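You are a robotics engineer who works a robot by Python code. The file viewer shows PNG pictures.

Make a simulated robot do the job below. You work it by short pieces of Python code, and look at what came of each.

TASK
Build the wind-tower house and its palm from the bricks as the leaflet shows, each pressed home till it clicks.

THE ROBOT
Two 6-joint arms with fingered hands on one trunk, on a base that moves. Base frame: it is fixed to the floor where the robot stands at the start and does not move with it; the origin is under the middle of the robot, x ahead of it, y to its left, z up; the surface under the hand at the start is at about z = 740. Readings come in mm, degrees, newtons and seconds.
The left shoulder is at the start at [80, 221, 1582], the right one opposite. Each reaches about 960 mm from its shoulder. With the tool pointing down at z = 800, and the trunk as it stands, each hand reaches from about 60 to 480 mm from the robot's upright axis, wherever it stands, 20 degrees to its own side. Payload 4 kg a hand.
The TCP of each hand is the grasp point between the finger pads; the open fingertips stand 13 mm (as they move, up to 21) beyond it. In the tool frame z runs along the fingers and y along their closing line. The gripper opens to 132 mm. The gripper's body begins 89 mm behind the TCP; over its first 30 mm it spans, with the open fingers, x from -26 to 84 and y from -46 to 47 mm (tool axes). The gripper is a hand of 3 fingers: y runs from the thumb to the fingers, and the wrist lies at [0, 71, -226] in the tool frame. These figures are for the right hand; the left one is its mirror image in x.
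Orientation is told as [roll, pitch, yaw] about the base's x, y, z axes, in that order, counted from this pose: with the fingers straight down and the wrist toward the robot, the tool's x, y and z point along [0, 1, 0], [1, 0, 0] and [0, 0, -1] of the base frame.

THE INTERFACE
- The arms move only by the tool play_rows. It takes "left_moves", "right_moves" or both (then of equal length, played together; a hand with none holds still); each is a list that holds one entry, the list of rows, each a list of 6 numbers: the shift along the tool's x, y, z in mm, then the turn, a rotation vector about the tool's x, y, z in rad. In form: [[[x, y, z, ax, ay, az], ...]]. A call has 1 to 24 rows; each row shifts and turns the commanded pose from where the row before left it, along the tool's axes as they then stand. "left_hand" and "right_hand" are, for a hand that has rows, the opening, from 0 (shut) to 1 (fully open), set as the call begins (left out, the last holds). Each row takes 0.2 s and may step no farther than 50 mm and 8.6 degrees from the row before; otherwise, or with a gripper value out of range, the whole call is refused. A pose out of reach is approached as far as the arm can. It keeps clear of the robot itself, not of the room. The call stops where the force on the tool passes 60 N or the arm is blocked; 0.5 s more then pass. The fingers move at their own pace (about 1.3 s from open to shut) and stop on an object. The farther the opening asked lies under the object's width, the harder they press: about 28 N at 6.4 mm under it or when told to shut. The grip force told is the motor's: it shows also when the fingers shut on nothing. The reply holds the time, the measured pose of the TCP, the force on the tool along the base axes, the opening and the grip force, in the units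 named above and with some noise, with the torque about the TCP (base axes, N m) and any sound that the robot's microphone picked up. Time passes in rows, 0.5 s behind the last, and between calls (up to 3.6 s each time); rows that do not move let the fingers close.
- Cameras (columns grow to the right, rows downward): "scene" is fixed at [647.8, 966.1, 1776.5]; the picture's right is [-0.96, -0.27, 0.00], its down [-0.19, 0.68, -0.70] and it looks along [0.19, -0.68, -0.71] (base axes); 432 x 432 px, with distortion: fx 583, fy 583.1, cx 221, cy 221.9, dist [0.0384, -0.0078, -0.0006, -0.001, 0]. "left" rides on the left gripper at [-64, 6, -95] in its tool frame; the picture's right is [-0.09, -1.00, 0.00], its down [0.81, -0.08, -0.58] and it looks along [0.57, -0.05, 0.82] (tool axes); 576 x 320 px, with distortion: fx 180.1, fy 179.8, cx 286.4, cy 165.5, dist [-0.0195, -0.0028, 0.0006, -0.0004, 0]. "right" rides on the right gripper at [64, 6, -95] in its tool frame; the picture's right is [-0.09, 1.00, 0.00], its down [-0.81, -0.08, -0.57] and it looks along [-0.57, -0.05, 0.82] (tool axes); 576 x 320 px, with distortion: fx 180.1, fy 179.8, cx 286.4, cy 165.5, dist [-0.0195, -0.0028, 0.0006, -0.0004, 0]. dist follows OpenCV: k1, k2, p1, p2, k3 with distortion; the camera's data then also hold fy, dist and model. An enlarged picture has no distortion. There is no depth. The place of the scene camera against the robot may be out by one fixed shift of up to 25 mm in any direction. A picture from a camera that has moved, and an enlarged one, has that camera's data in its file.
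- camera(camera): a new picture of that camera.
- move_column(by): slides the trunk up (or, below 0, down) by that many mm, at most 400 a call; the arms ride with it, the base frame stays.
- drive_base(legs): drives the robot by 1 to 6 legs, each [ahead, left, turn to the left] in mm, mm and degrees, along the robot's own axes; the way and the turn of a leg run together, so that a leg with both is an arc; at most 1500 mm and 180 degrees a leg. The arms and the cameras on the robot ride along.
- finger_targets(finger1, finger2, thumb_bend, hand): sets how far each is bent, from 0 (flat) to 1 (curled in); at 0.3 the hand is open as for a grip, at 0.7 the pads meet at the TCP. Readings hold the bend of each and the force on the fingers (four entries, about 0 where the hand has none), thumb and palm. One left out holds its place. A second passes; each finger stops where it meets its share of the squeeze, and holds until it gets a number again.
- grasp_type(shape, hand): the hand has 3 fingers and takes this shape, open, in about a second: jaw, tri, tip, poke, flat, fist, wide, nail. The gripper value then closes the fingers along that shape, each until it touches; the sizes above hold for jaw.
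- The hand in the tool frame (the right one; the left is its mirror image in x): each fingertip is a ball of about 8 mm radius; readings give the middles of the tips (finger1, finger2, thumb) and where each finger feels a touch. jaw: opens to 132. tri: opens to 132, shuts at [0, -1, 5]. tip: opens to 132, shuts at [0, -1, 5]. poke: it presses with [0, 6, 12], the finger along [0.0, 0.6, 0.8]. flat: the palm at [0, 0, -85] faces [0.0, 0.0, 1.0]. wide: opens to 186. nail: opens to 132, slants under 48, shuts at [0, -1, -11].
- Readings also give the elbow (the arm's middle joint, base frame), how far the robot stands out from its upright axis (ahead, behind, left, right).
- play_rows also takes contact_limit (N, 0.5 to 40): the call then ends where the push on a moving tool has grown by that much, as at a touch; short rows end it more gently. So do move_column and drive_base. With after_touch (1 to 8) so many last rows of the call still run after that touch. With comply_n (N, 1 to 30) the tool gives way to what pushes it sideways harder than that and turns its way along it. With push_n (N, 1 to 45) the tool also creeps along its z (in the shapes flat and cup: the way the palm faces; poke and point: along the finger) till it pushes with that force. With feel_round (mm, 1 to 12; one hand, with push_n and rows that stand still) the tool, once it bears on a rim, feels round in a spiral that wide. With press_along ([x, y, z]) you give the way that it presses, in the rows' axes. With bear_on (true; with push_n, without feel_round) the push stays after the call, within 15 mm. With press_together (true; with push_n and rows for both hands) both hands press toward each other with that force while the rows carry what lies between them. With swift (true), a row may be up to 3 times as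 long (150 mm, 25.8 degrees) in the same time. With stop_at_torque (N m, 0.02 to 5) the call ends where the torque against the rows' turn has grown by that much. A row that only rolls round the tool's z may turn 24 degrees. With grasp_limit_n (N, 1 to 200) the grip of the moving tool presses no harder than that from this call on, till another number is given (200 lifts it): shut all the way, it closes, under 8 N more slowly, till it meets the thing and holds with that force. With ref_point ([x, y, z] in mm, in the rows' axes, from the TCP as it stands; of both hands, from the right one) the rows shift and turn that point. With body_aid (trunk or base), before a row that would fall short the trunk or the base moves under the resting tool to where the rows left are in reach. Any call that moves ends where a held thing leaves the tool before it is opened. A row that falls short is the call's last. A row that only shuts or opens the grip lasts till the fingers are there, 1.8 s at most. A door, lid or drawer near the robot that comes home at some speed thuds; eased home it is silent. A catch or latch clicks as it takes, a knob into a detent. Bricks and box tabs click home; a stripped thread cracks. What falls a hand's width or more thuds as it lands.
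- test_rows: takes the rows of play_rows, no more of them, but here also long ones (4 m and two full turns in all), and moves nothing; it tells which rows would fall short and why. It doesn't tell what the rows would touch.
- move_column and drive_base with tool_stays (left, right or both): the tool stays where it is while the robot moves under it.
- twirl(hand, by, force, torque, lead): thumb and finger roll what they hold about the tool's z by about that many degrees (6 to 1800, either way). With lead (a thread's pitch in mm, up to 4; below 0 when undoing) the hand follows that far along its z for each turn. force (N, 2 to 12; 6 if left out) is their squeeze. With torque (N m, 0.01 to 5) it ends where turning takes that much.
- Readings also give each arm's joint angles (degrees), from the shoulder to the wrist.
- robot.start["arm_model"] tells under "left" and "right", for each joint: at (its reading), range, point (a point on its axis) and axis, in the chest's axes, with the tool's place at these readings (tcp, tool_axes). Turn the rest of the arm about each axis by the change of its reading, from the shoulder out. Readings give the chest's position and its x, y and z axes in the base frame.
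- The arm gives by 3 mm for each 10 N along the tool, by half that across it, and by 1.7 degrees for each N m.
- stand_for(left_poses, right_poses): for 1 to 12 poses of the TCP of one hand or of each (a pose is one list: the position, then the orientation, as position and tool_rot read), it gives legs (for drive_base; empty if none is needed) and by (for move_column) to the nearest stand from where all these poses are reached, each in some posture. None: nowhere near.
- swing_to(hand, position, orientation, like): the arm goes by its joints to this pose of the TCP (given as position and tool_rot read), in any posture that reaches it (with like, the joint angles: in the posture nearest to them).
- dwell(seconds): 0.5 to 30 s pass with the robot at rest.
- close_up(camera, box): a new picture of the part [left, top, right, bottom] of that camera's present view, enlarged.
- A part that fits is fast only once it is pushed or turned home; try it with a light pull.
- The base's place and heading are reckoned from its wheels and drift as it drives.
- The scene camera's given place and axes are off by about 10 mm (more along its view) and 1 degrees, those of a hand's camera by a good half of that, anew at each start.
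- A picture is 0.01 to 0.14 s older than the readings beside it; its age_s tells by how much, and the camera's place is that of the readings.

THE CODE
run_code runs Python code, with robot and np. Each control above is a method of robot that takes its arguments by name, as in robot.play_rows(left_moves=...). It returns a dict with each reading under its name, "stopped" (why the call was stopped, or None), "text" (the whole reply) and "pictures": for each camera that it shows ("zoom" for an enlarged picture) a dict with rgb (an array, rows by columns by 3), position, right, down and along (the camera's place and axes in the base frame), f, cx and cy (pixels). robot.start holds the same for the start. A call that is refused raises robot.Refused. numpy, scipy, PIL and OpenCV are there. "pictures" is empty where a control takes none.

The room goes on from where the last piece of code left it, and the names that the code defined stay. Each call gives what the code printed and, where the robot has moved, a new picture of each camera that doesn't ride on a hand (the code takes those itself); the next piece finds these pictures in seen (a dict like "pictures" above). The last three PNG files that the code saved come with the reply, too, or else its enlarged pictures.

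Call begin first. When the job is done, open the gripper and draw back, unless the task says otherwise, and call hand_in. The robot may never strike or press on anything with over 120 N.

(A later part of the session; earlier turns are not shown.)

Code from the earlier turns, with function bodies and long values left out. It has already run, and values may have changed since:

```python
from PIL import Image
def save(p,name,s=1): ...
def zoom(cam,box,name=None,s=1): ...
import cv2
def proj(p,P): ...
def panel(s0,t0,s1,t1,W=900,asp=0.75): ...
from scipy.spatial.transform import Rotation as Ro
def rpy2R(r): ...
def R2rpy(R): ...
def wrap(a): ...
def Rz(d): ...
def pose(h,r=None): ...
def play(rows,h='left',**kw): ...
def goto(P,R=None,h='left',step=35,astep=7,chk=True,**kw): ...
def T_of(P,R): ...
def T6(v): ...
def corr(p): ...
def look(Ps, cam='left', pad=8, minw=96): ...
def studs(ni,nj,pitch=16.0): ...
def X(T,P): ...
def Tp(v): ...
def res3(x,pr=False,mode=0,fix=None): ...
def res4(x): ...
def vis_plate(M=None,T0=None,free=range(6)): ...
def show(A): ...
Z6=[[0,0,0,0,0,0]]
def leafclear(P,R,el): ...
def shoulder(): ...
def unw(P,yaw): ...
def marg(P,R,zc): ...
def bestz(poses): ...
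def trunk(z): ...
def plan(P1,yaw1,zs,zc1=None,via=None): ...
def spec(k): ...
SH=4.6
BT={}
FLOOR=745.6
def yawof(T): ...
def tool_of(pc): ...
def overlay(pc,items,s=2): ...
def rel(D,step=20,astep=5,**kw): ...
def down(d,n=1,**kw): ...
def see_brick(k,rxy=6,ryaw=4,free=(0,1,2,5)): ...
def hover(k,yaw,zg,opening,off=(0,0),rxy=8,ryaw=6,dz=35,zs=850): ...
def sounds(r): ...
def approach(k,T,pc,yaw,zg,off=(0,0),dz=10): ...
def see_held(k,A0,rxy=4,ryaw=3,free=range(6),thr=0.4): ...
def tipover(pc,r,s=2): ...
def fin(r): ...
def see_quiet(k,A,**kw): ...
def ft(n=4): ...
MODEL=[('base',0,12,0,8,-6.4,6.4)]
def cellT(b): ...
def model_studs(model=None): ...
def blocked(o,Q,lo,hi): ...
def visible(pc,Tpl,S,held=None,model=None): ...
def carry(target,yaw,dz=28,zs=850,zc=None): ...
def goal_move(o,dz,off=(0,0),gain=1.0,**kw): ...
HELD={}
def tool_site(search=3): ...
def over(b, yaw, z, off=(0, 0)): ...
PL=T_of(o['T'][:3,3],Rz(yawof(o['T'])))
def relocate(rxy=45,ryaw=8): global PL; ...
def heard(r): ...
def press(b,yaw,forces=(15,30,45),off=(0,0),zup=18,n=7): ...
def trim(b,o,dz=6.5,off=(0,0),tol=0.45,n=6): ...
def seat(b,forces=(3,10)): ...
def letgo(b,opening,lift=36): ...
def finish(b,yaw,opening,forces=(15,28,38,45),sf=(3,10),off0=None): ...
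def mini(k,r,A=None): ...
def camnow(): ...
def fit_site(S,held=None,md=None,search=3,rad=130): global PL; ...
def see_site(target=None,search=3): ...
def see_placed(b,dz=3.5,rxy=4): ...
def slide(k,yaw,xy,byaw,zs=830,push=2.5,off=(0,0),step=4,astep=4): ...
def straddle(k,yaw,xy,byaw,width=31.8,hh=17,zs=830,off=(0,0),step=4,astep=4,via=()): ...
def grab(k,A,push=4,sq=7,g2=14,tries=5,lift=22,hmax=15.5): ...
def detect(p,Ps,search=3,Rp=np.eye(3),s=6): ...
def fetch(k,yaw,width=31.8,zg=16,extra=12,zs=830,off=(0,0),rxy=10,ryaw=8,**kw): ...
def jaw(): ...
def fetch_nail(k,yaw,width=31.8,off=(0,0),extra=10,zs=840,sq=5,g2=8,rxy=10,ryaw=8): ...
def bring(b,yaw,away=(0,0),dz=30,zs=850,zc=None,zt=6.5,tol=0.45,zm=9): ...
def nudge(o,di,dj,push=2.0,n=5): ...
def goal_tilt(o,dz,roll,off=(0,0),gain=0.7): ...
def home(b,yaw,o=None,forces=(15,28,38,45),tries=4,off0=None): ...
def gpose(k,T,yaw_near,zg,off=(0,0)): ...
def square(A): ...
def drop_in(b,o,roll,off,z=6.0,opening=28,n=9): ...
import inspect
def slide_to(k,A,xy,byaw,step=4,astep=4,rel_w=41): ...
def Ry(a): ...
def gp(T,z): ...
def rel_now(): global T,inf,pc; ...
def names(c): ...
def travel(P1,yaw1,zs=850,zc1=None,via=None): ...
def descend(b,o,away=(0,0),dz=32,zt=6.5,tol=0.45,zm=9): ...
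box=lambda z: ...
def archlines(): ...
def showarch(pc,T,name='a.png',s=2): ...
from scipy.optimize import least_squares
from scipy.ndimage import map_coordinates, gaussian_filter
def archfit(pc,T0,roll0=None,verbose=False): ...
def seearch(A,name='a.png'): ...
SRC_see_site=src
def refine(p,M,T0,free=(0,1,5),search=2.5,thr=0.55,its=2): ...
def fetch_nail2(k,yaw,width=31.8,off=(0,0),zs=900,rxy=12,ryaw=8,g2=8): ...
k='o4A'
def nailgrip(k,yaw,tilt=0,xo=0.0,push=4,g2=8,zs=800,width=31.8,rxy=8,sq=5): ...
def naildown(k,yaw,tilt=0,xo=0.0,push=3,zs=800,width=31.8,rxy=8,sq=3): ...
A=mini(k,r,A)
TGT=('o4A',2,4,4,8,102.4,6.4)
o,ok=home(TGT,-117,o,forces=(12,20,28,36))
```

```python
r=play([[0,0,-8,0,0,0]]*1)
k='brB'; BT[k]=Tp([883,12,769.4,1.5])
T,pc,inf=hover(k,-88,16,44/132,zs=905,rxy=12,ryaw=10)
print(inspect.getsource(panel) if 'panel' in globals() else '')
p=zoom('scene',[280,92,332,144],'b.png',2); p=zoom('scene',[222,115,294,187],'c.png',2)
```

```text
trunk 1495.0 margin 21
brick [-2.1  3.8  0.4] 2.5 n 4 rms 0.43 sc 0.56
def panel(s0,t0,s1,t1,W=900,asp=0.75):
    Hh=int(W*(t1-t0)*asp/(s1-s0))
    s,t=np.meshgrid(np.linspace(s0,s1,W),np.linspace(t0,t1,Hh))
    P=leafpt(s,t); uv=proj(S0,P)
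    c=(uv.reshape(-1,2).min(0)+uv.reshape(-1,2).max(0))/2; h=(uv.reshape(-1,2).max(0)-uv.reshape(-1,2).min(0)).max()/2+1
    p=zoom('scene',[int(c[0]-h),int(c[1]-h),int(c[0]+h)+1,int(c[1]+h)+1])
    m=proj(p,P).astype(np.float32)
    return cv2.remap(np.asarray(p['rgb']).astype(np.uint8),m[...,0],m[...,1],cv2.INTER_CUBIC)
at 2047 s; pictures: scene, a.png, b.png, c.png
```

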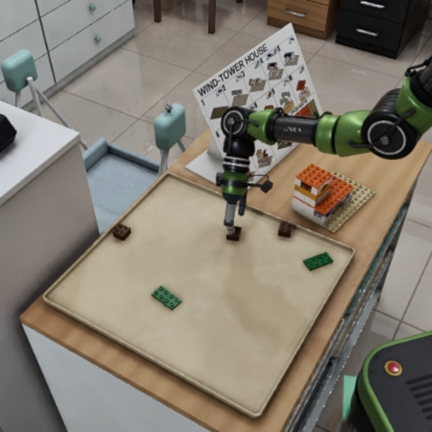

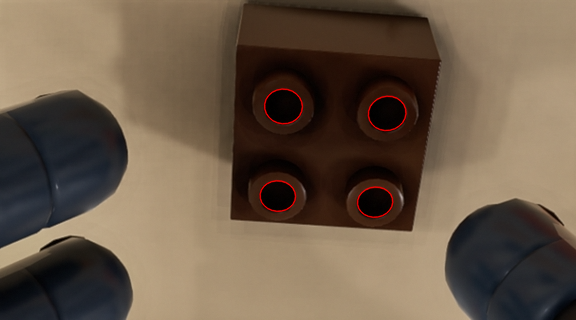

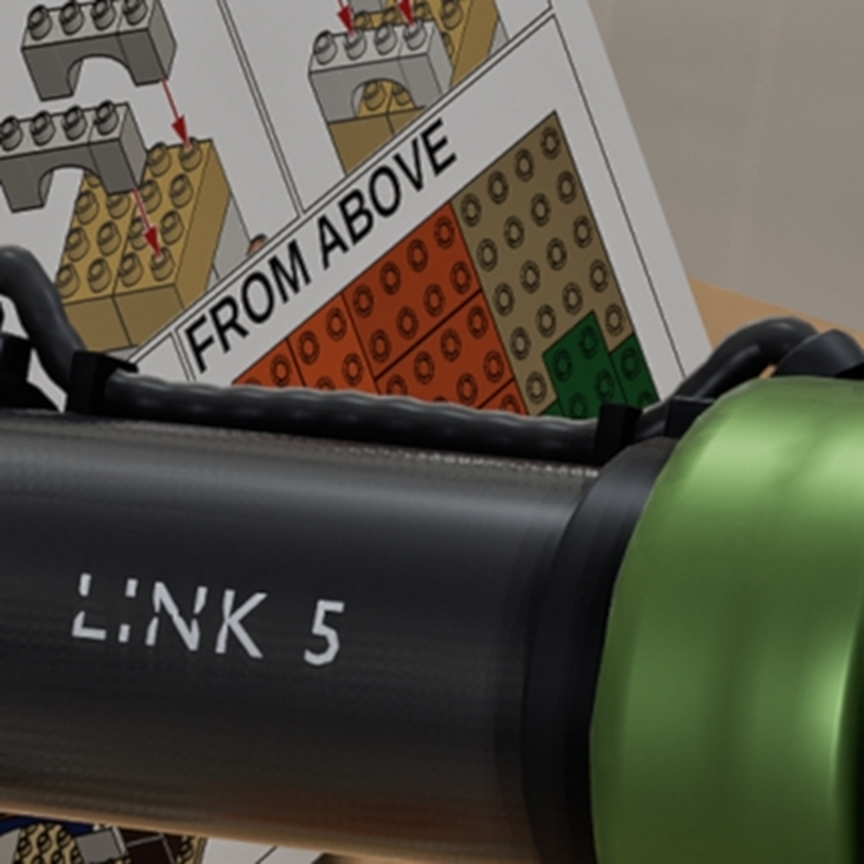

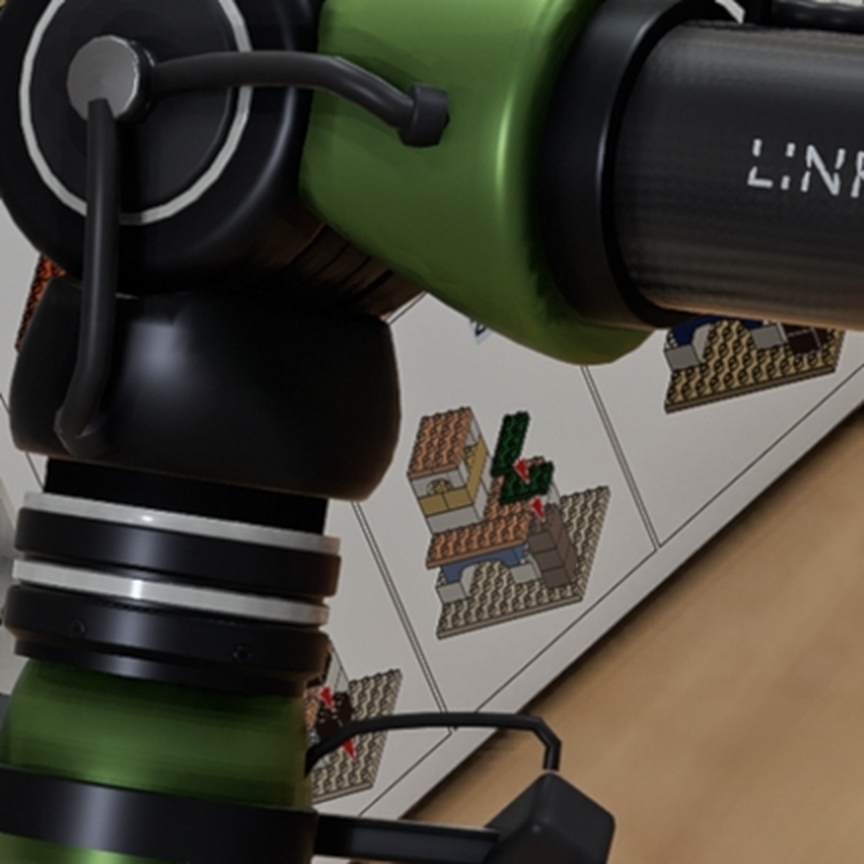

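```python
BT[k]=T
A=approach(k,T,pc,-88,16)
A,ok=grab(k,A,push=4,sq=7); print(ok,A[:3,3].round(1))
```

```text
to go [ 0.9  0.2 11.5] [-0.2  0.2  0.1] n 4 rms 0.96
brick in tool [-0.2  0.6 -8.1] F [-0.7, -0.1, -0.2]
h [ 9.3 10.8  9.6] xy [-1.   0.6] tilt [2.7 0.8] up -0.4 n4/0.40 w 44.1 sp 61.0 gf 0.0 F [-0.08, -0.09, 3.56] ff [2.2, 1.3, 0.1]  
h [ 9.3 10.2  9.7] xy [-1.   0.5] tilt [2.7 1.4] up -0.7 n4/0.26 w 28.6 sp 44.2 gf 7.0 F [-0.02, 0.24, 3.89] ff [5.6, 3.5, 6.9]  
h [ 9.7 10.7  9.8] xy [-0.9  1. ] tilt [2.7 2. ] up 20.0 n4/0.28 w 28.0 sp 44.5 gf 7.0 F [-0.11, 0.08, 0.47] ff [3.0, 2.9, 5.9]  
h [ 9.  10.2 10.7] xy [-0.9  0.9] tilt [2.6 2. ] up 20.6 n4/0.30 w 28.8 sp 43.5 gf 13.8 F [0.29, 0.0, -0.04] ff [6.6, 6.6, 13.2]  
True [ -0.9   0.9 -10.1]
at 2055 s; pictures: scene, a.png
```

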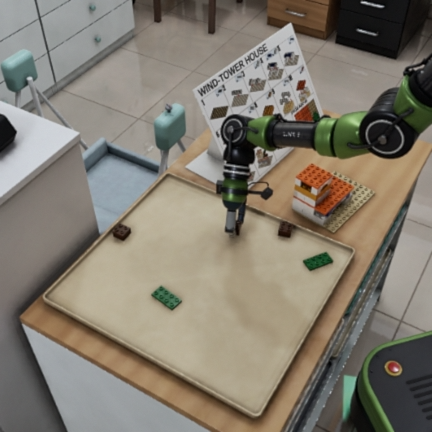

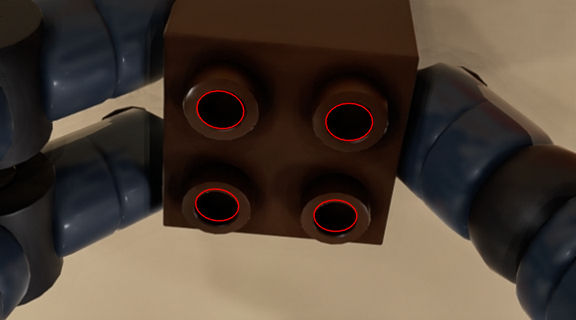

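```python
def boxlines(a=15.9,b=15.9,h=19.2):
    L=[]
    for z in (-4.6,-4.6-h):
        for s in (-1,1): L+=[([-a,s*b,z],[a,s*b,z]),([s*a,-b,z],[s*a,b,z])]
    for s in (-1,1):
        for t in (-1,1): L+=[([s*a,t*b,-4.6],[s*a,t*b,-4.6-h])]
    return np.array(L,float)
def showbox(pc,T,name='a.png',s=2,pts=None):
    im0=np.clip(255*(np.asarray(pc['rgb'])/255.)**0.65,0,255); q=dict(pc); q['rgb']=im0
    im=overlay(q,[(T,studs(2,2),(255,0,0))],s)
    for l in boxlines():
        uv=(proj(pc,X(T,l))+0.5)*s-0.5; cv2.polylines(im,[np.round(uv*16).astype(np.int32)],False,(0,220,0),1,cv2.LINE_AA,4)
    if pts is not None:
        for u in pts: cv2.circle(im,tuple(np.round((u+0.5)*s-0.5).astype(int).tolist()),2,(255,255,0),-1)
    Image.fromarray(im).save(name)
def boxfit(pc,T0,verbose=False,hw=0.5):
    M=studs(2,2); a=15.9
    cam=X(np.linalg.inv(T0),np.array(pc['position'])); q=90*np.round(np.degrees(np.arctan2(cam[1],cam[0]))/90); Q=T_of([0,0,0],Rz(q)); T=T0@Q   # camera on +x side
    g=gaussian_filter(255*(np.asarray(pc['rgb'])/255.)**0.6,(0.7,0.7,0))
    segs=[([a,t*a,-6],[a,t*a,-22.5]) for t in (-1,1)]+[([a,-14,-23.8],[a,14,-23.8])]+[([15,t*a,-4.6],[-15,t*a,-4.6]) for t in (-1,1)]+[([-a,-2,-4.6],[-a,2,-4.6]),([-a,-15,-4.6],[-a,-13.2,-4.6]),([-a,13.2,-4.6],[-a,15,-4.6]),([a,-14,-4.6],[a,14,-4.6])]
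    ns=[10,10,12,12,12,5,3,3,8]; pts=[];dirs=[];sid=[]
    for i,(p,q_) in enumerate(segs):
        p=np.array(p,float);q_=np.array(q_,float)
        for u in np.linspace(0,1,ns[i]): pts.append(p+(q_-p)*u); dirs.append((q_-p)/np.linalg.norm(q_-p)); sid.append(i)
    pts=np.array(pts);dirs=np.array(dirs);sid=np.array(sid)
    def geo(T):
        uv=proj(pc,X(T,pts)); t=proj(pc,X(T,pts+dirs*0.5))-uv; t/=np.linalg.norm(t,axis=1)[:,None]; return uv,np.stack([-t[:,1],t[:,0]],1)
    def grad(uv,n,off):
        p=uv[:,None]+n[:,None]*off[None,:,None]; f=lambda p:np.stack([map_coordinates(g[...,c],[p[...,1],p[...,0]],order=1,mode='nearest') for c in range(3)],-1)
        return np.linalg.norm(f(p+0.6*n[:,None])-f(p-0.6*n[:,None]),axis=-1)
    for rng in (9,4,2.5):
        d=detect(pc,X(T,M),1.5,T[:3,:3]); idx=np.where(d[:,2]>0.35)[0]
        uv,n=geo(T); off=np.arange(-rng,rng+.01,0.2); gr=grad(uv,n,off); j=gr.argmax(1); ok=(j>0)&(j<len(off)-1)&(gr.max(1)>3); tg=uv+n*off[j][:,None]; wt=np.sqrt(np.clip(gr.max(1)/25,0.1,1))
        def f(w):
            Tw=T@T6(w); return np.r_[hw*(proj(pc,X(Tw,M[idx]))-d[idx,:2]).ravel(),(((proj(pc,X(Tw,pts))-tg)*n).sum(1)*wt)[ok]]
        sol=least_squares(f,np.zeros(6),loss='cauchy',f_scale=0.4 if rng<5 else 1.0); T=T@T6(sol.x)
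    e=sol.fun[2*len(idx):]/wt[ok]
    if verbose: print('edges',[(int(ok[sid==i].sum()),round(float(np.median(e[sid[ok]==i])),2) if ok[sid==i].any() else None) for i in range(len(segs))],'holes',(sol.fun[:2*len(idx)]/hw).round(1))
    return T@np.linalg.inv(Q),dict(n=4 if (np.abs(e)<0.8).sum()>35 else 0,rms=float(np.median(np.abs(e))),ne=int((np.abs(e)<0.8).sum()),idx=np.arange(4),tg=tg[ok])
def seebox(A,name='a.png'):
    pc=corr(look(X(T_of(*pose('left'))@A,boxlines().reshape(-1,3)),pad=8)); T,inf=boxfit(pc,tool_of(pc)@A,verbose=True); A=np.linalg.inv(tool_of(pc))@T; showbox(pc,T,name,pts=inf['tg'])
    print('xyz',A[:3,3].round(2),'tilt',np.degrees(A[:2,2]).round(1),'yaw',round(np.degrees(np.arctan2(A[1,0],A[0,0])),1),inf['ne'],round(inf['rms'],2)); return A
A0=A.copy(); A0[:3,:3]=Ro.align_vectors([[0,0,-1]],[A0[:3,2]])[0].as_matrix()@A0[:3,:3]
A1=seebox(A0); A1=seebox(A1)
```

```text
edges [(10, 0.1), (10, 0.02), (12, 0.05), (12, 0.41), (12, -0.4), (5, -0.13), (3, 0.05), (3, -0.32), (8, 0.1)] holes [-1.6  4.8  0.   5.  -0.1  1.7  0.9  1.8]
xyz [ 0.02  0.85 -9.49] tilt [-0.3  1.3] yaw 0.2 65 0.28
edges [(10, 0.03), (10, -0.22), (12, 0.08), (12, 0.45), (12, -0.46), (5, -0.09), (3, -0.3), (3, -0.28), (8, 0.04)] holes [-1.6  4.8 -0.   5.1 -0.2  1.6  1.   1.9]
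xyz [-0.01  0.83 -9.53] tilt [-0.3  1.3] yaw 0.2 67 0.27
at 2055 s; pictures: a.png
```

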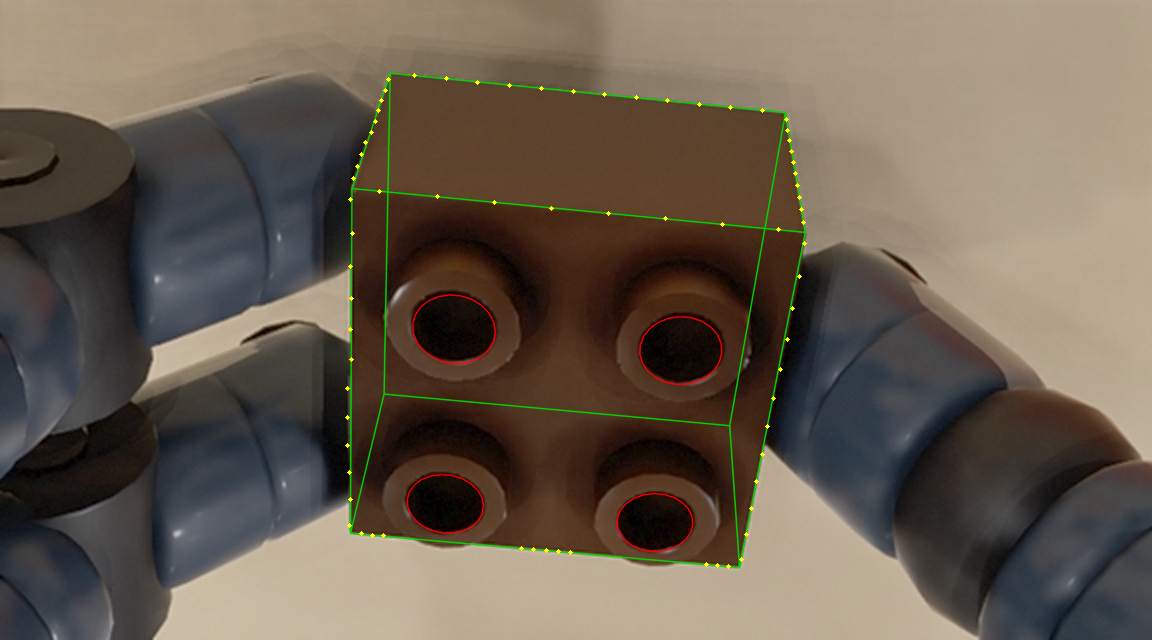

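```python
src=SRC_see_site
old="        if ih['n']>=max(4,len(M)*0.5)"
assert old in src
src=src.replace(old,"        if k in ('brA','brB','brC'):\n            ph=corr(look(X(T_of(*pose('left'))@HELD['A'],boxlines().reshape(-1,3)),pad=8)); Tt=tool_of(ph); T,ih=boxfit(ph,Tt@HELD['A']); showbox(ph,T,'b.png',pts=ih['tg'])\n"+old)
SRC_see_site=src; exec(src)
def model_studs(model=None):
    model=model or MODEL; S=[]
    for nm,i0,i1,j0,j1,z0,h in model:
        if nm in ('brA','brB','brC'): continue
        for i in range(i0,i1):
            for j in range(j0,j1):
                if not any(b[1]<=i<b[2] and b[3]<=j<b[4] and abs(b[5]-z0-h)<0.1 for b in model): S.append([(i+.5-6)*16,(j+.5-4)*16,z0+h])
    return np.array(S)
HELD['A']=A1
TGT=('brB',9,11,1,3,0,19.2)
P=X(PL,cellT(TGT)[:3,3]); print(P)
for yw in (-27.3,152.7,-117.3): print(yw,[np.round(bestz([(P+[0,0,dz],rpy2R([0,0,yw]))])[1]) for dz in (-10,20,50,80,110,130)])
```

```text
[ 603.61449708 -212.56444982  770.57316529]
-27.3 [np.float64(21.0), np.float64(21.0), np.float64(13.0), np.float64(7.0), np.float64(2.0), np.float64(-2.0)]
152.7 [np.float64(26.0), np.float64(30.0), np.float64(35.0), np.float64(39.0), np.float64(43.0), np.float64(46.0)]
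-117.3 [np.float64(24.0), np.float64(26.0), np.float64(20.0), np.float64(14.0), np.float64(9.0), np.float64(6.0)]
at 2055 s; pictures: none, as the robot has not moved
```

```python
def to_palm(b,yaw,dz,zt=840):
    Tg=PL@cellT(b); k=HELD['k']; best=None
    for a in ([0,90,180,270] if spec(k)[0]==spec(k)[1] else [0,180]):
        Tt=Tg@T_of([0,0,dz],Rz(a))@np.linalg.inv(HELD['A']); yw=R2rpy(Tt[:3,:3])[2]
        if best is None or abs(wrap(yw-yaw))<best[0]: best=(abs(wrap(yw-yaw)),Tt,yw)
    assert best[0]<20; P=best[1][:3,3]; zt=max(zt,P[2])
    travel([P[0],P[1],897],-130,897,1585)
    r=goto([P[0],P[1],zt],step=20); r=goto([P[0],P[1],zt],best[2]); r=goto(P,best[2],step=15); return r
r=to_palm(TGT,-27,26); o=see_site(TGT)
o=descend(TGT,o,dz=24,tol=0.4)
```

```text
off [ 0.44  1.64 24.97] rot [-0.   0.4 -0.1] site 40/51 0.10 held 4 0.28 F [-0.6  0.  -0.3] ff 12.2 
off [ 0.65 -1.09 18.34] rot [ 1.7 -0.2  0. ] site 41/50 0.11 held 4 0.35 F [ 0.2 -1.  -0.5] ff 12.7 
off [0.27 0.13 8.66] rot [-0.3  0.1  0.2] site 38/49 0.10 held 4 0.32 F [ 0.4  0.4 -0.6] ff 12.7 
off [0.12 0.02 6.33] rot [-0.4  0.1  0.2] site 39/50 0.12 held 4 0.28 F [-0.5  0.1 -0.1] ff 12.9
at 2072 s; pictures: scene, b.png, a.png
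```

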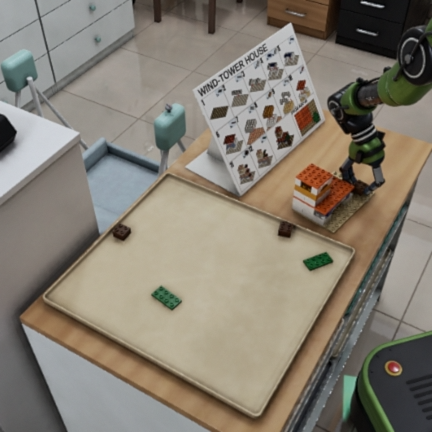

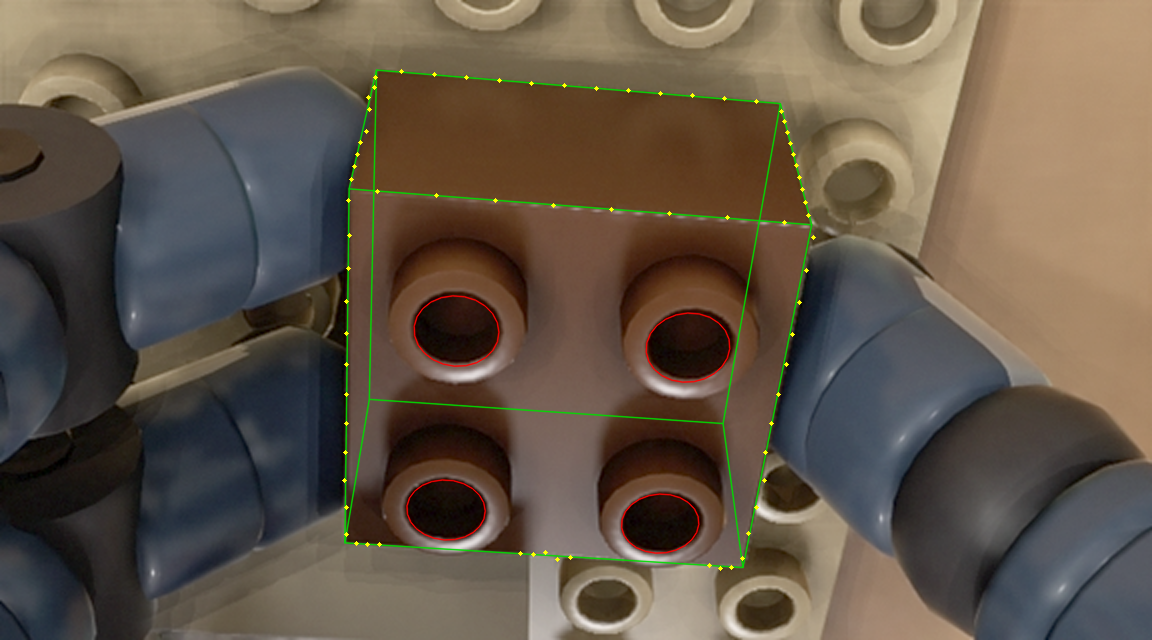

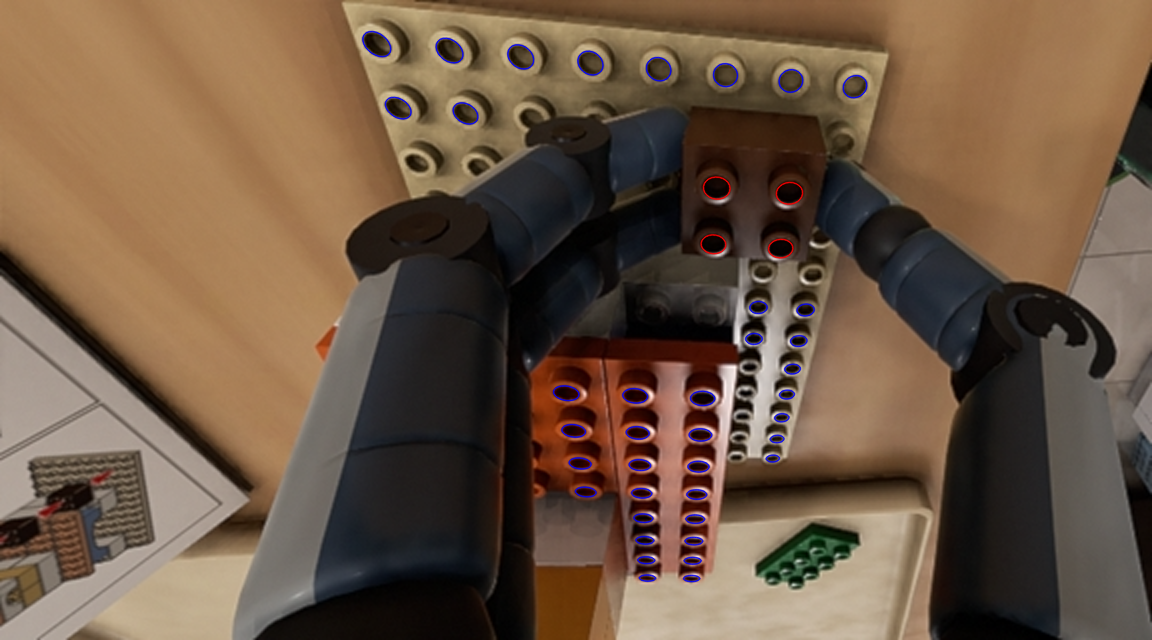

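```python
p=zoom('scene',[283,78,331,126],'a.png',2); p=zoom('scene',[232,128,272,168],'b.png',2); p=zoom('scene',[262,98,302,138],'c.png',2)
```

```text
at 2072 s; pictures: a.png, b.png, c.png
```

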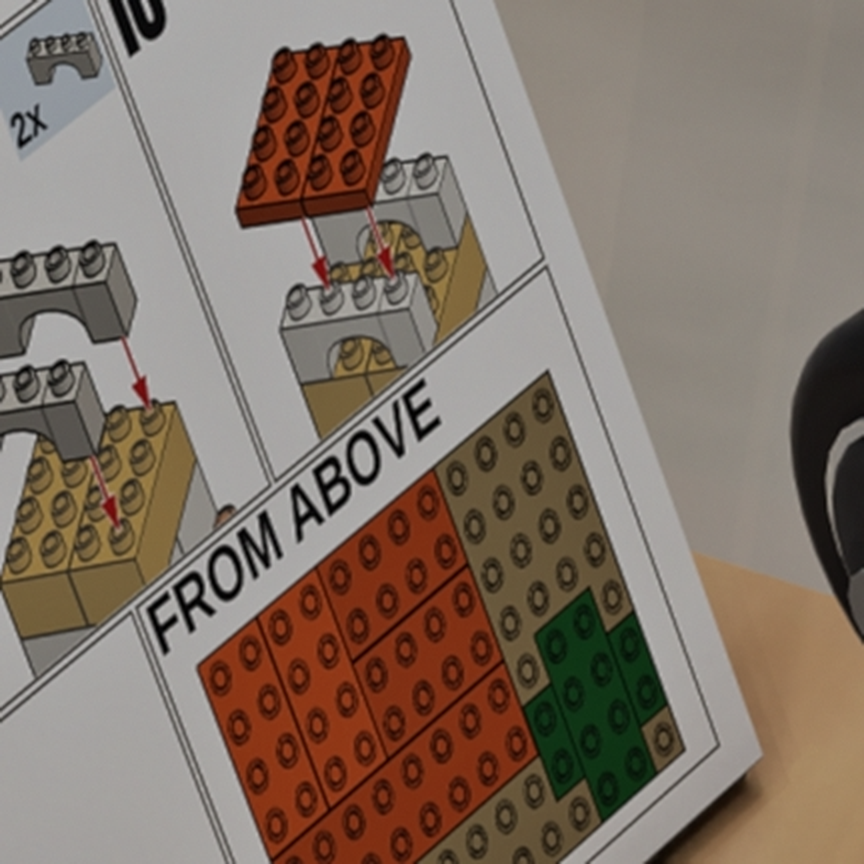

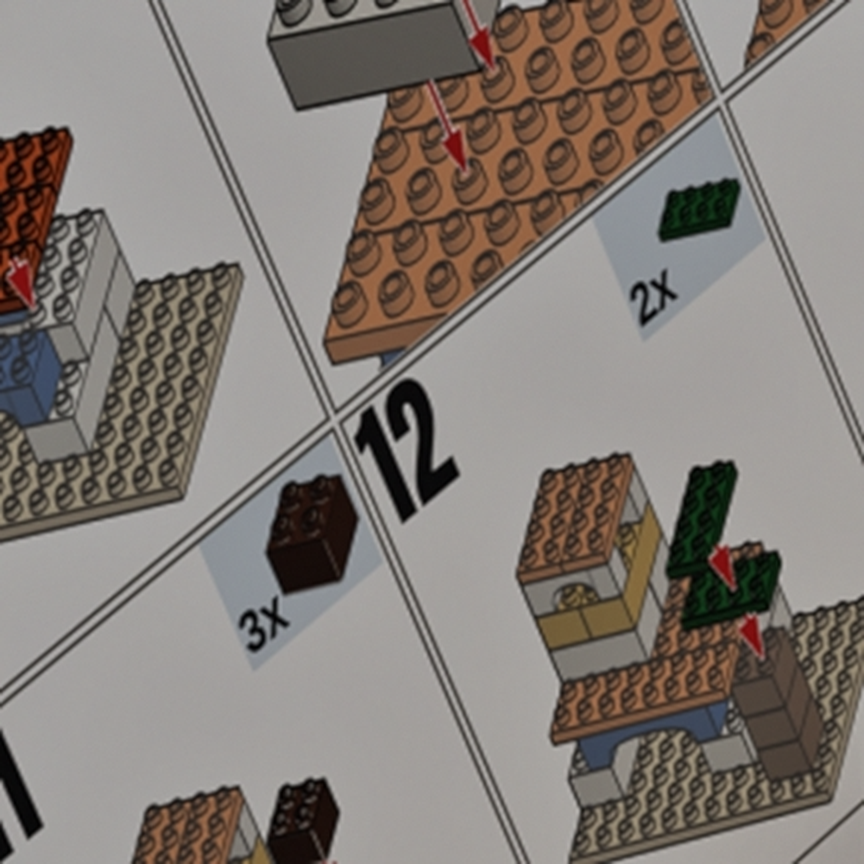

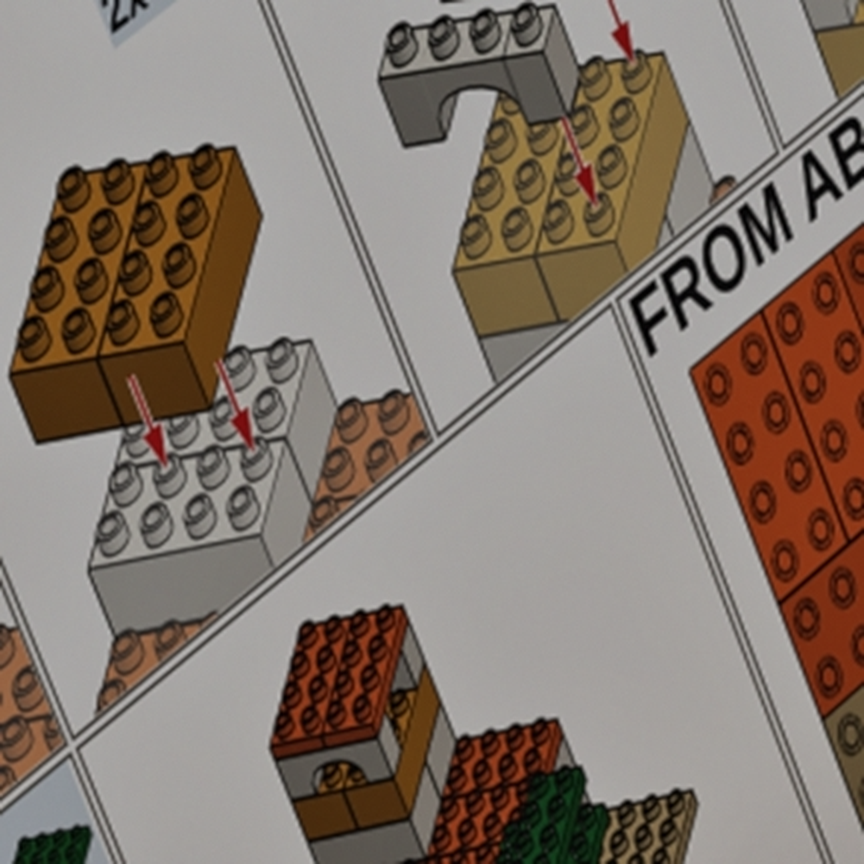

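```python
src=inspect.getsource(see_placed)
old="    Bl=np.linalg.inv(Tb)@B;"
assert old in src
src=src.replace(old,"    if k in ('brA','brB','brC'):\n        pb=corr(look(X(PL@Tg,boxlines().reshape(-1,3)),pad=8)); Tb2=tool_of(pb)@np.linalg.inv(Tt); B0=Tg.copy(); c=(np.linalg.inv(Tb)@B)[:3,3]; B0[:3,3]=c; Tb=Tb2; B,ih=boxfit(pb,Tb@B0); showbox(pb,B,'b.png',pts=ih['tg'])\n"+old)
SRC_see_placed=src; exec(src)
o,ok=seat(TGT,(3,))
o=letgo(TGT,44)
if np.abs(o['e'][:2]).max()<1.0 and o['e'][2]<4.3:
    MODEL.append(TGT); o,ok=home(TGT,-27,o,forces=(12,20,28,36)); print(ok)
```

```text
off [0.11 0.48 3.23] rot [-0.2  0.2  0.1] site 40/52 0.11 held 4 0.22 F [0.1 0.6 0.7] ff 14.1 
  open F [0.1, -0.6, 0.0] 
brB lies off [-0.46 -0.42  1.61] rot [ 0.03  1.99 -0.08] site 52/59 0.11 brick 4 0.25
 press at [-0.  -1.5]
  push 12 z 11.6 F [0.8, 0.5, 10.7]  
  push 20 z 9.6 F [2.0, 3.5, 18.6]  ['heard: click']
brB lies off [-1.7  -0.39 -2.44] rot [ 0.09 -0.8   0.03] site 66/83 0.11 brick 4 0.25
True
at 2091 s; pictures: scene, b.png, a.png
```

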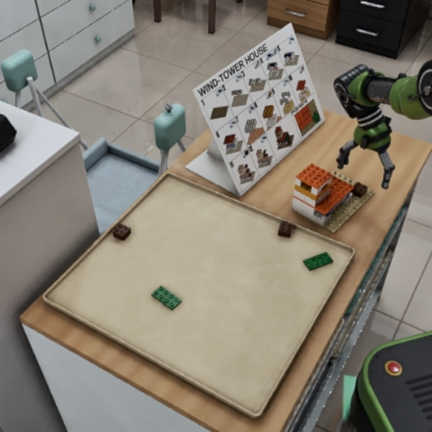

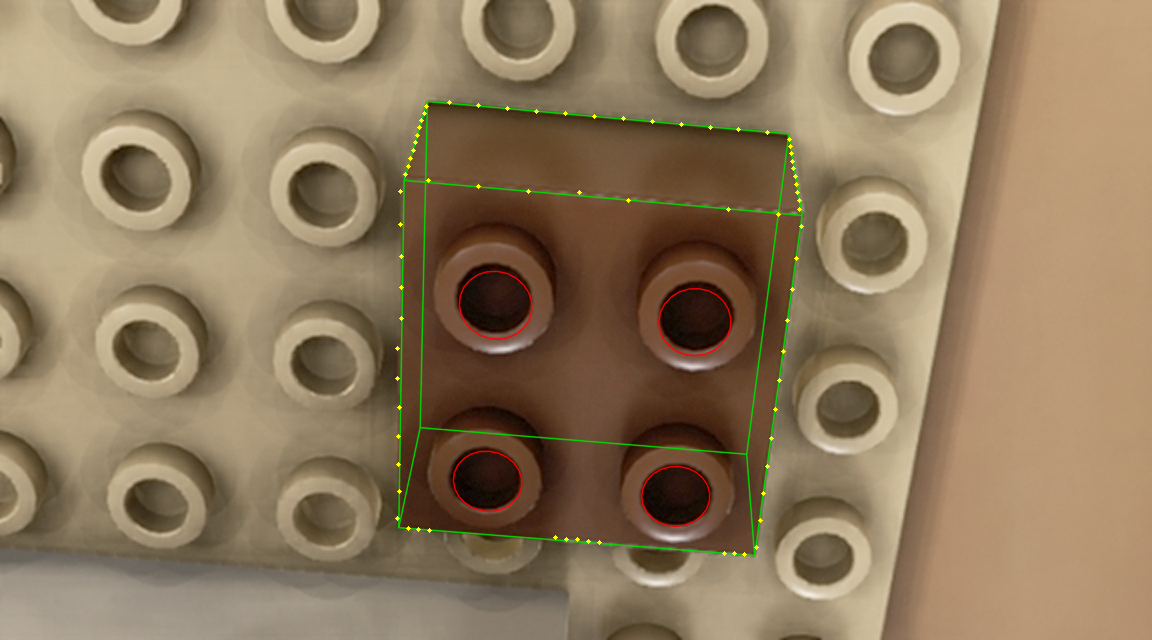

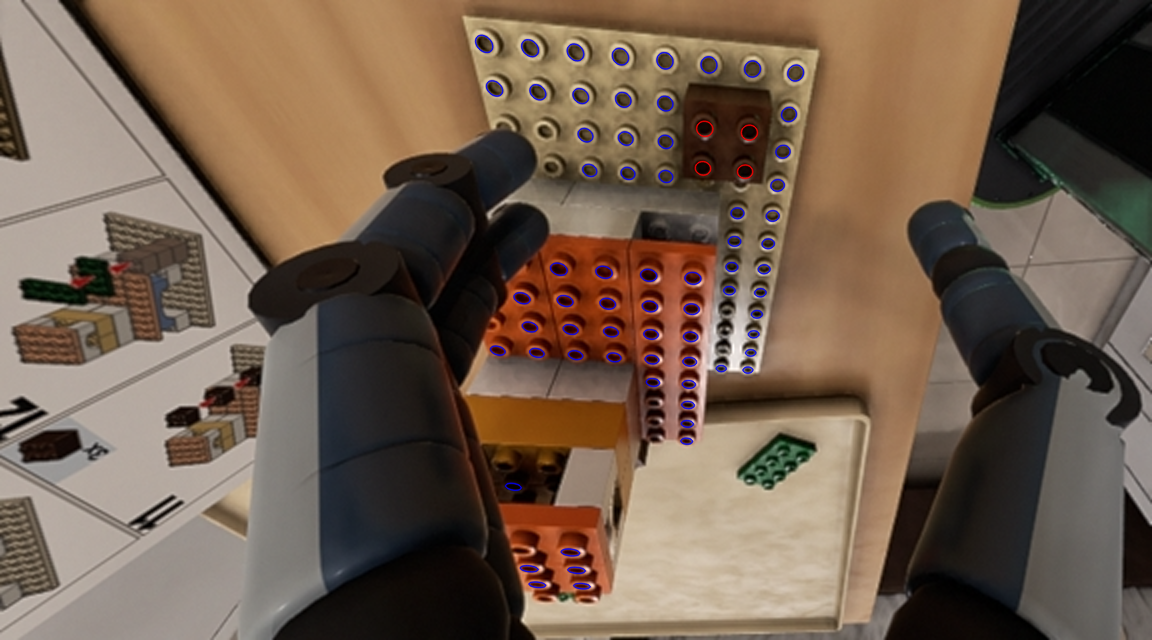

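```python
def from_palm():
    P,R=pose('left'); z=max(P[2],842); r=play(Z6*5,hand=44/132); r=goto([P[0],P[1],z],step=15); r=goto([P[0],P[1],z],-130); r=goto([P[0],P[1],897],step=20)
from_palm()
k='brC'; BT[k]=Tp([764,-27,769.4,-2])
T,pc,inf=hover(k,88,28.5,42/132,zs=897,dz=32,rxy=12,ryaw=10)
save(robot.camera(camera='left')['pictures']['left'],'b.png',2)
```

```text
trunk 1585.0 margin 37
via (900, 200) 897
brick [-1.4  0.4 -1.5] -1.7 n 4 rms 0.4 sc 0.59
at 2118 s; pictures: scene, a.png, b.png
```

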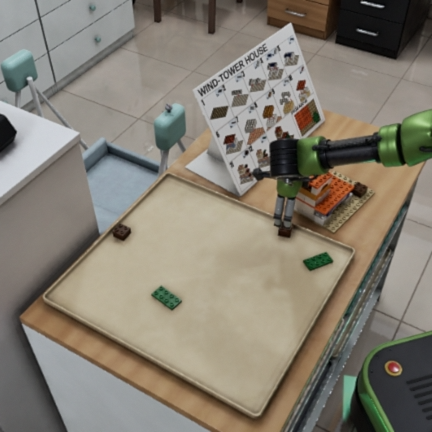

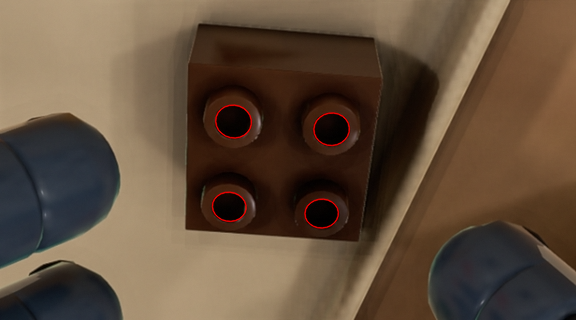

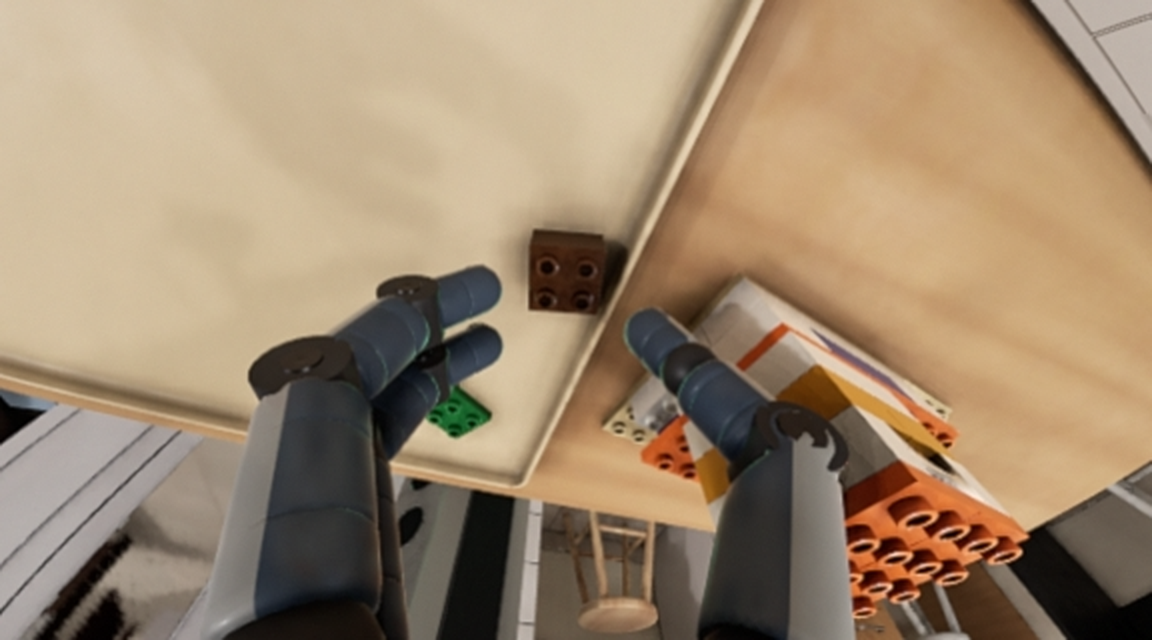

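```python
def see_flat(k,rxy=6,ryaw=5):
    Tb=BT[k].copy(); Tb[2,3]=FLOOR+spec(k)[2]+SH; BT[k]=Tb
    T,pc,inf=see_brick(k,rxy,ryaw,free=(0,1,5)); return T,pc,inf
BT[k]=T; T,pc,inf=see_flat(k); BT[k]=T
rel(np.linalg.inv(tool_of(pc))@gpose(k,T,88,39),step=8)
T,pc,inf=see_flat(k,4,3); BT[k]=T; D=np.linalg.inv(tool_of(pc))@gpose(k,T,88,28.8); print(D[:3,3].round(1),inf['n'])
r=rel(D,step=4,contact_limit=4); print(r['stopped'],r['left_position'],r['left_wrist_force'])
A=np.linalg.inv(T_of(*pose('left')))@T
r=play(Z6*4,hand=28/132,grasp_limit_n=3); fin(r)
s0=zoom('scene',[200,170,380,350])['rgb'].copy()
r=play([[0,2.5,0,0,0,0]]*6,contact_limit=4); print(r['left_position'],r['left_wrist_force'],r['stopped'])
BT[k]=T_of(*pose('left'))@A; T,pc,inf=see_flat(k,8,10); print((np.linalg.inv(tool_of(pc))@T)[:3,3].round(1),yawof(T),inf['n'])
Image.fromarray(overlay(pc,[(T,studs(2,2),(255,0,0))],1)).save('a.png')
s1=zoom('scene',[200,170,380,350])['rgb'].copy()
Image.fromarray(np.dstack([s0[...,1],s1[...,1],s1[...,1]])).resize((700,700)).save('c.png')
```

```text
[ 0.5 -0.2 11.1] 4
None [763.0, -26.8, 773.7] [0.9, 0.0, 0.4]
w 29.9 gf 0.1 z 773.7 F [0.05, 0.12, 0.12] tips [[-12.0, 21.4, 5.1], [11.2, 21.9, 5.1], [-0.6, -22.7, 4.6]] ff [0.0, 0.0, 0.0, 0.0, 0.1, 0.1]  
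[763.5, -12.9, 773.0] [-0.9, 1.2, -0.4] None
[ 0.8 -2.4  4.9] -0.8105220081930744 4
at 2124 s; pictures: scene, a.png, c.png
```

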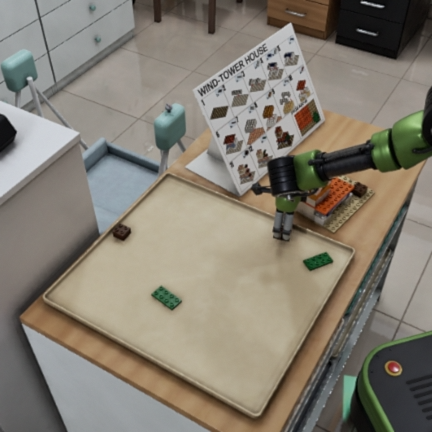

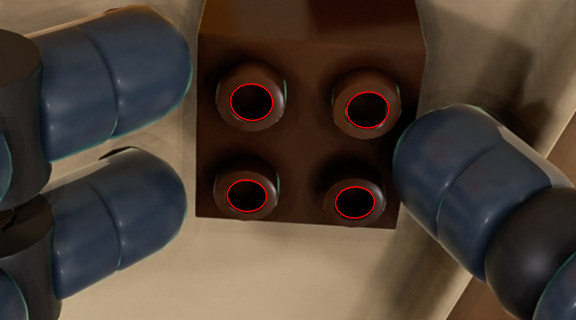

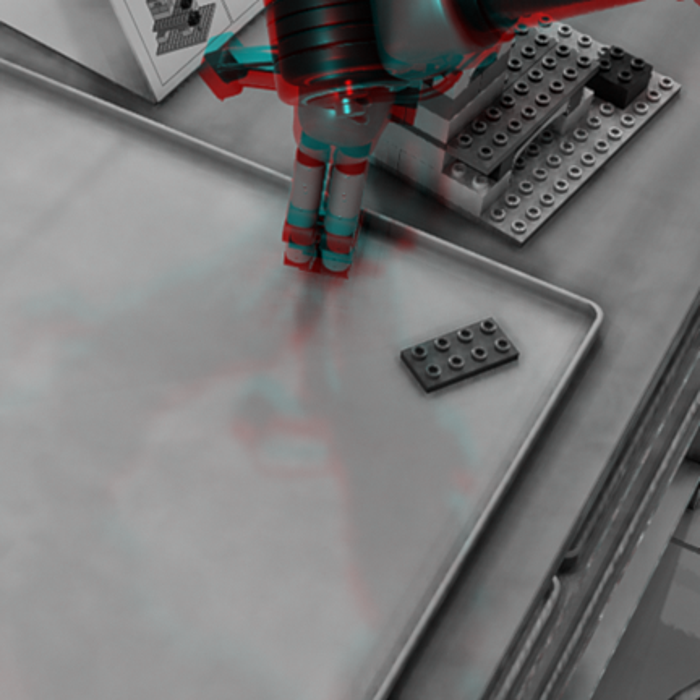

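```python
A=np.linalg.inv(tool_of(pc))@T
r=play([[0,3,0,0,0,0]]*14,contact_limit=4); print(r['left_position'],r['left_wrist_force'],r['stopped'])
BT[k]=T_of(*pose('left'))@A
r=play(Z6*4,hand=44/132); r=play([[0,0,-6,0,0,0]]*3+Z6)
T,pc,inf=see_flat(k,8,12); BT[k]=T; print(T[:3,3].round(1),yawof(T),inf['n'])
A=approach(k,T,pc,88,16)
A,ok=grab(k,A,push=4,sq=7); print(ok,A[:3,3].round(1))
if ok:
    A0=A.copy(); A0[:3,:3]=Ro.align_vectors([[0,0,-1]],[A0[:3,2]])[0].as_matrix()@A0[:3,:3]
    A1=seebox(A0); HELD['A']=seebox(A1)
```

```text
[763.5, 29.2, 774.8] [-0.4, -0.2, 0.4] None
[764.6  29.2 769.4] 0.20170356136674467 4
to go [ 2.  -0.3 13.1] [ 0.   0.1 -0.2] n 4 rms 0.72
brick in tool [-0.8  0.5 -8.5] F [-0.1, -0.7, 0.1]
h [9.3 9.8 9.5] xy [-0.7  1. ] tilt [1.7 0.5] up -1.1 n4/0.18 w 44.5 sp 61.1 gf 0.1 F [-0.3, 0.26, 3.79] ff [1.4, 2.8, 0.7]  
h [ 8.9 10.1 10.8] xy [ 0.1 -0.4] tilt [1.8 1.2] up 0.1 n4/0.24 w 29.4 sp 44.5 gf 6.8 F [0.41, 0.36, 3.28] ff [5.1, 5.8, 6.7]  
h [ 8.9 10.3 10.2] xy [ 0.1 -0.1] tilt [2.3 1.3] up 20.1 n4/0.21 w 29.4 sp 43.6 gf 7.1 F [-0.12, 0.12, 0.63] ff [3.5, 2.8, 6.3]  
h [9.3 9.8 9.8] xy [ 0.1 -0.1] tilt [2.1 1.3] up 20.4 n4/0.29 w 29.5 sp 43.1 gf 14.1 F [0.15, 0.14, -0.12] ff [6.7, 6.5, 13.2]  
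True [  0.1  -0.1 -10.1]
edges [(10, 0.05), (8, 0.4), (12, 0.08), (12, 0.95), (12, -0.26), (5, -0.07), (3, -0.08), (3, -0.25), (6, 0.11)] holes [-2.1  4.6 -0.5  4.9 -1.8  1.2 -1.1  1.2]
xyz [ 0.91  0.07 -9.59] tilt [-0.7  1.3] yaw -179.6 57 0.24
edges [(10, 0.07), (7, -0.08), (12, 0.11), (12, 0.8), (12, -0.54), (5, -0.32), (3, 0.08), (3, -0.13), (6, 0.11)] holes [-2.1  4.8 -0.6  5.1 -2.   1.7 -1.2  1.8]
xyz [ 0.91  0.08 -9.69] tilt [-0.6  1.3] yaw -179.7 57 0.25
at 2138 s; pictures: scene, a.png
```

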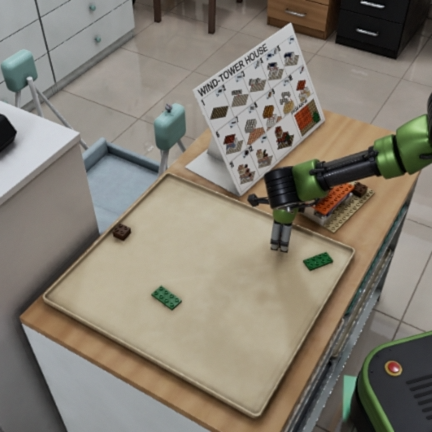

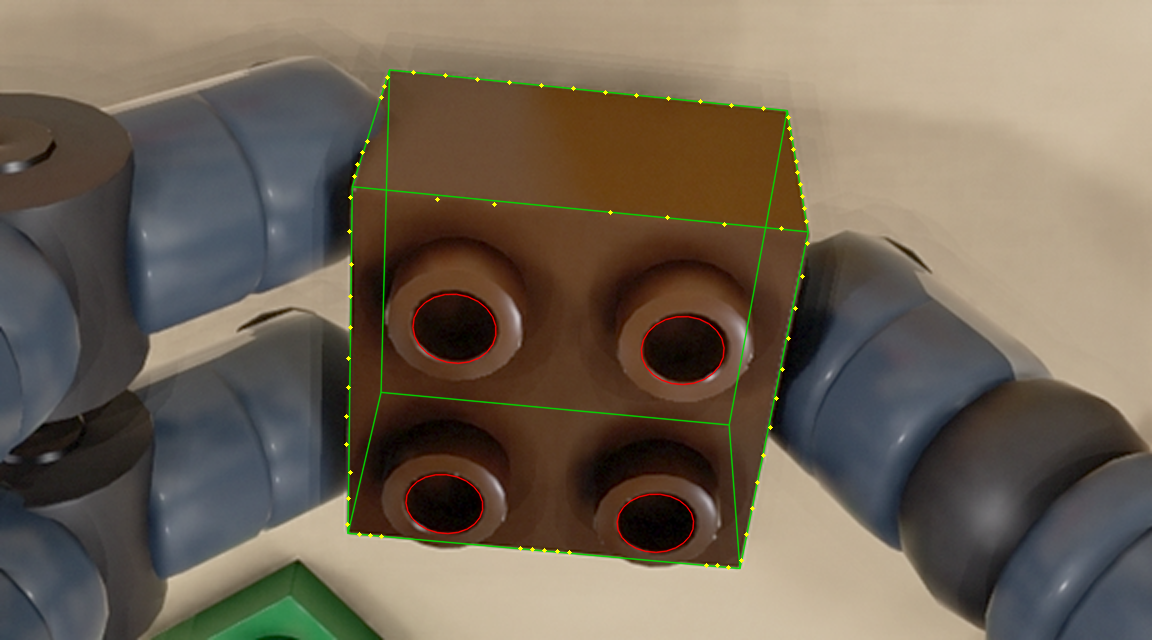

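```python
def to_palm(b,yaw,dz,zt=840,yt=-130):
    Tg=PL@cellT(b); k=HELD['k']; best=None
    for a in ([0,90,180,270] if spec(k)[0]==spec(k)[1] else [0,180]):
        Tt=Tg@T_of([0,0,dz],Rz(a))@np.linalg.inv(HELD['A']); yw=R2rpy(Tt[:3,:3])[2]
        if best is None or abs(wrap(yw-yaw))<best[0]: best=(abs(wrap(yw-yaw)),Tt,yw)
    assert best[0]<20; P=best[1][:3,3]; zt=max(zt,P[2])
    travel([P[0],P[1],897],yt,897,1585)
    r=goto([P[0],P[1],zt],step=20); r=goto([P[0],P[1],zt],best[2]); r=goto(P,best[2],step=15); return r
TGT=('brC',9,11,1,3,19.2,19.2)
r=to_palm(TGT,-27,26,yt=60); o=see_site(TGT)
o=descend(TGT,o,dz=24,tol=0.4)
```

```text
off [ 0.52  0.95 26.34] rot [-1.4  0.2 -0. ] site 39/50 0.10 held 4 0.23 F [ 0.4 -0.3 -0.1] ff 13.1 
off [-0.56 -0.52 18.86] rot [ 0.7  0.3 -0.3] site 42/50 0.12 held 4 0.31 F [-0.8  0.8 -0.2] ff 13.2 
off [0.13 1.19 8.18] rot [-0.1  0.2 -0.2] site 42/50 0.12 held 4 0.35 F [-1.2  0.2  0.1] ff 13.2 
held fit poor 4 0.49040306289751884
off [ 0.05 -0.43  6.2 ] rot [ 0.2 -0.2  0.3] site 42/49 0.11 held 4 0.49 F [-0.1 -0.2 -0.5] ff 13.2 
off [-0.37 -0.18  7.06] rot [ 1.1 -0.1 -0.1] site 43/49 0.12 held 4 0.36 F [-0.1 -0.1 -0.6] ff 12.9 
off [-0.08 -0.13  6.36] rot [-0.4  0.1  0.2] site 40/49 0.11 held 4 0.36 F [ 0.1 -0.   0.2] ff 12.9
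at 2152 s; pictures: scene, b.png, a.png
```

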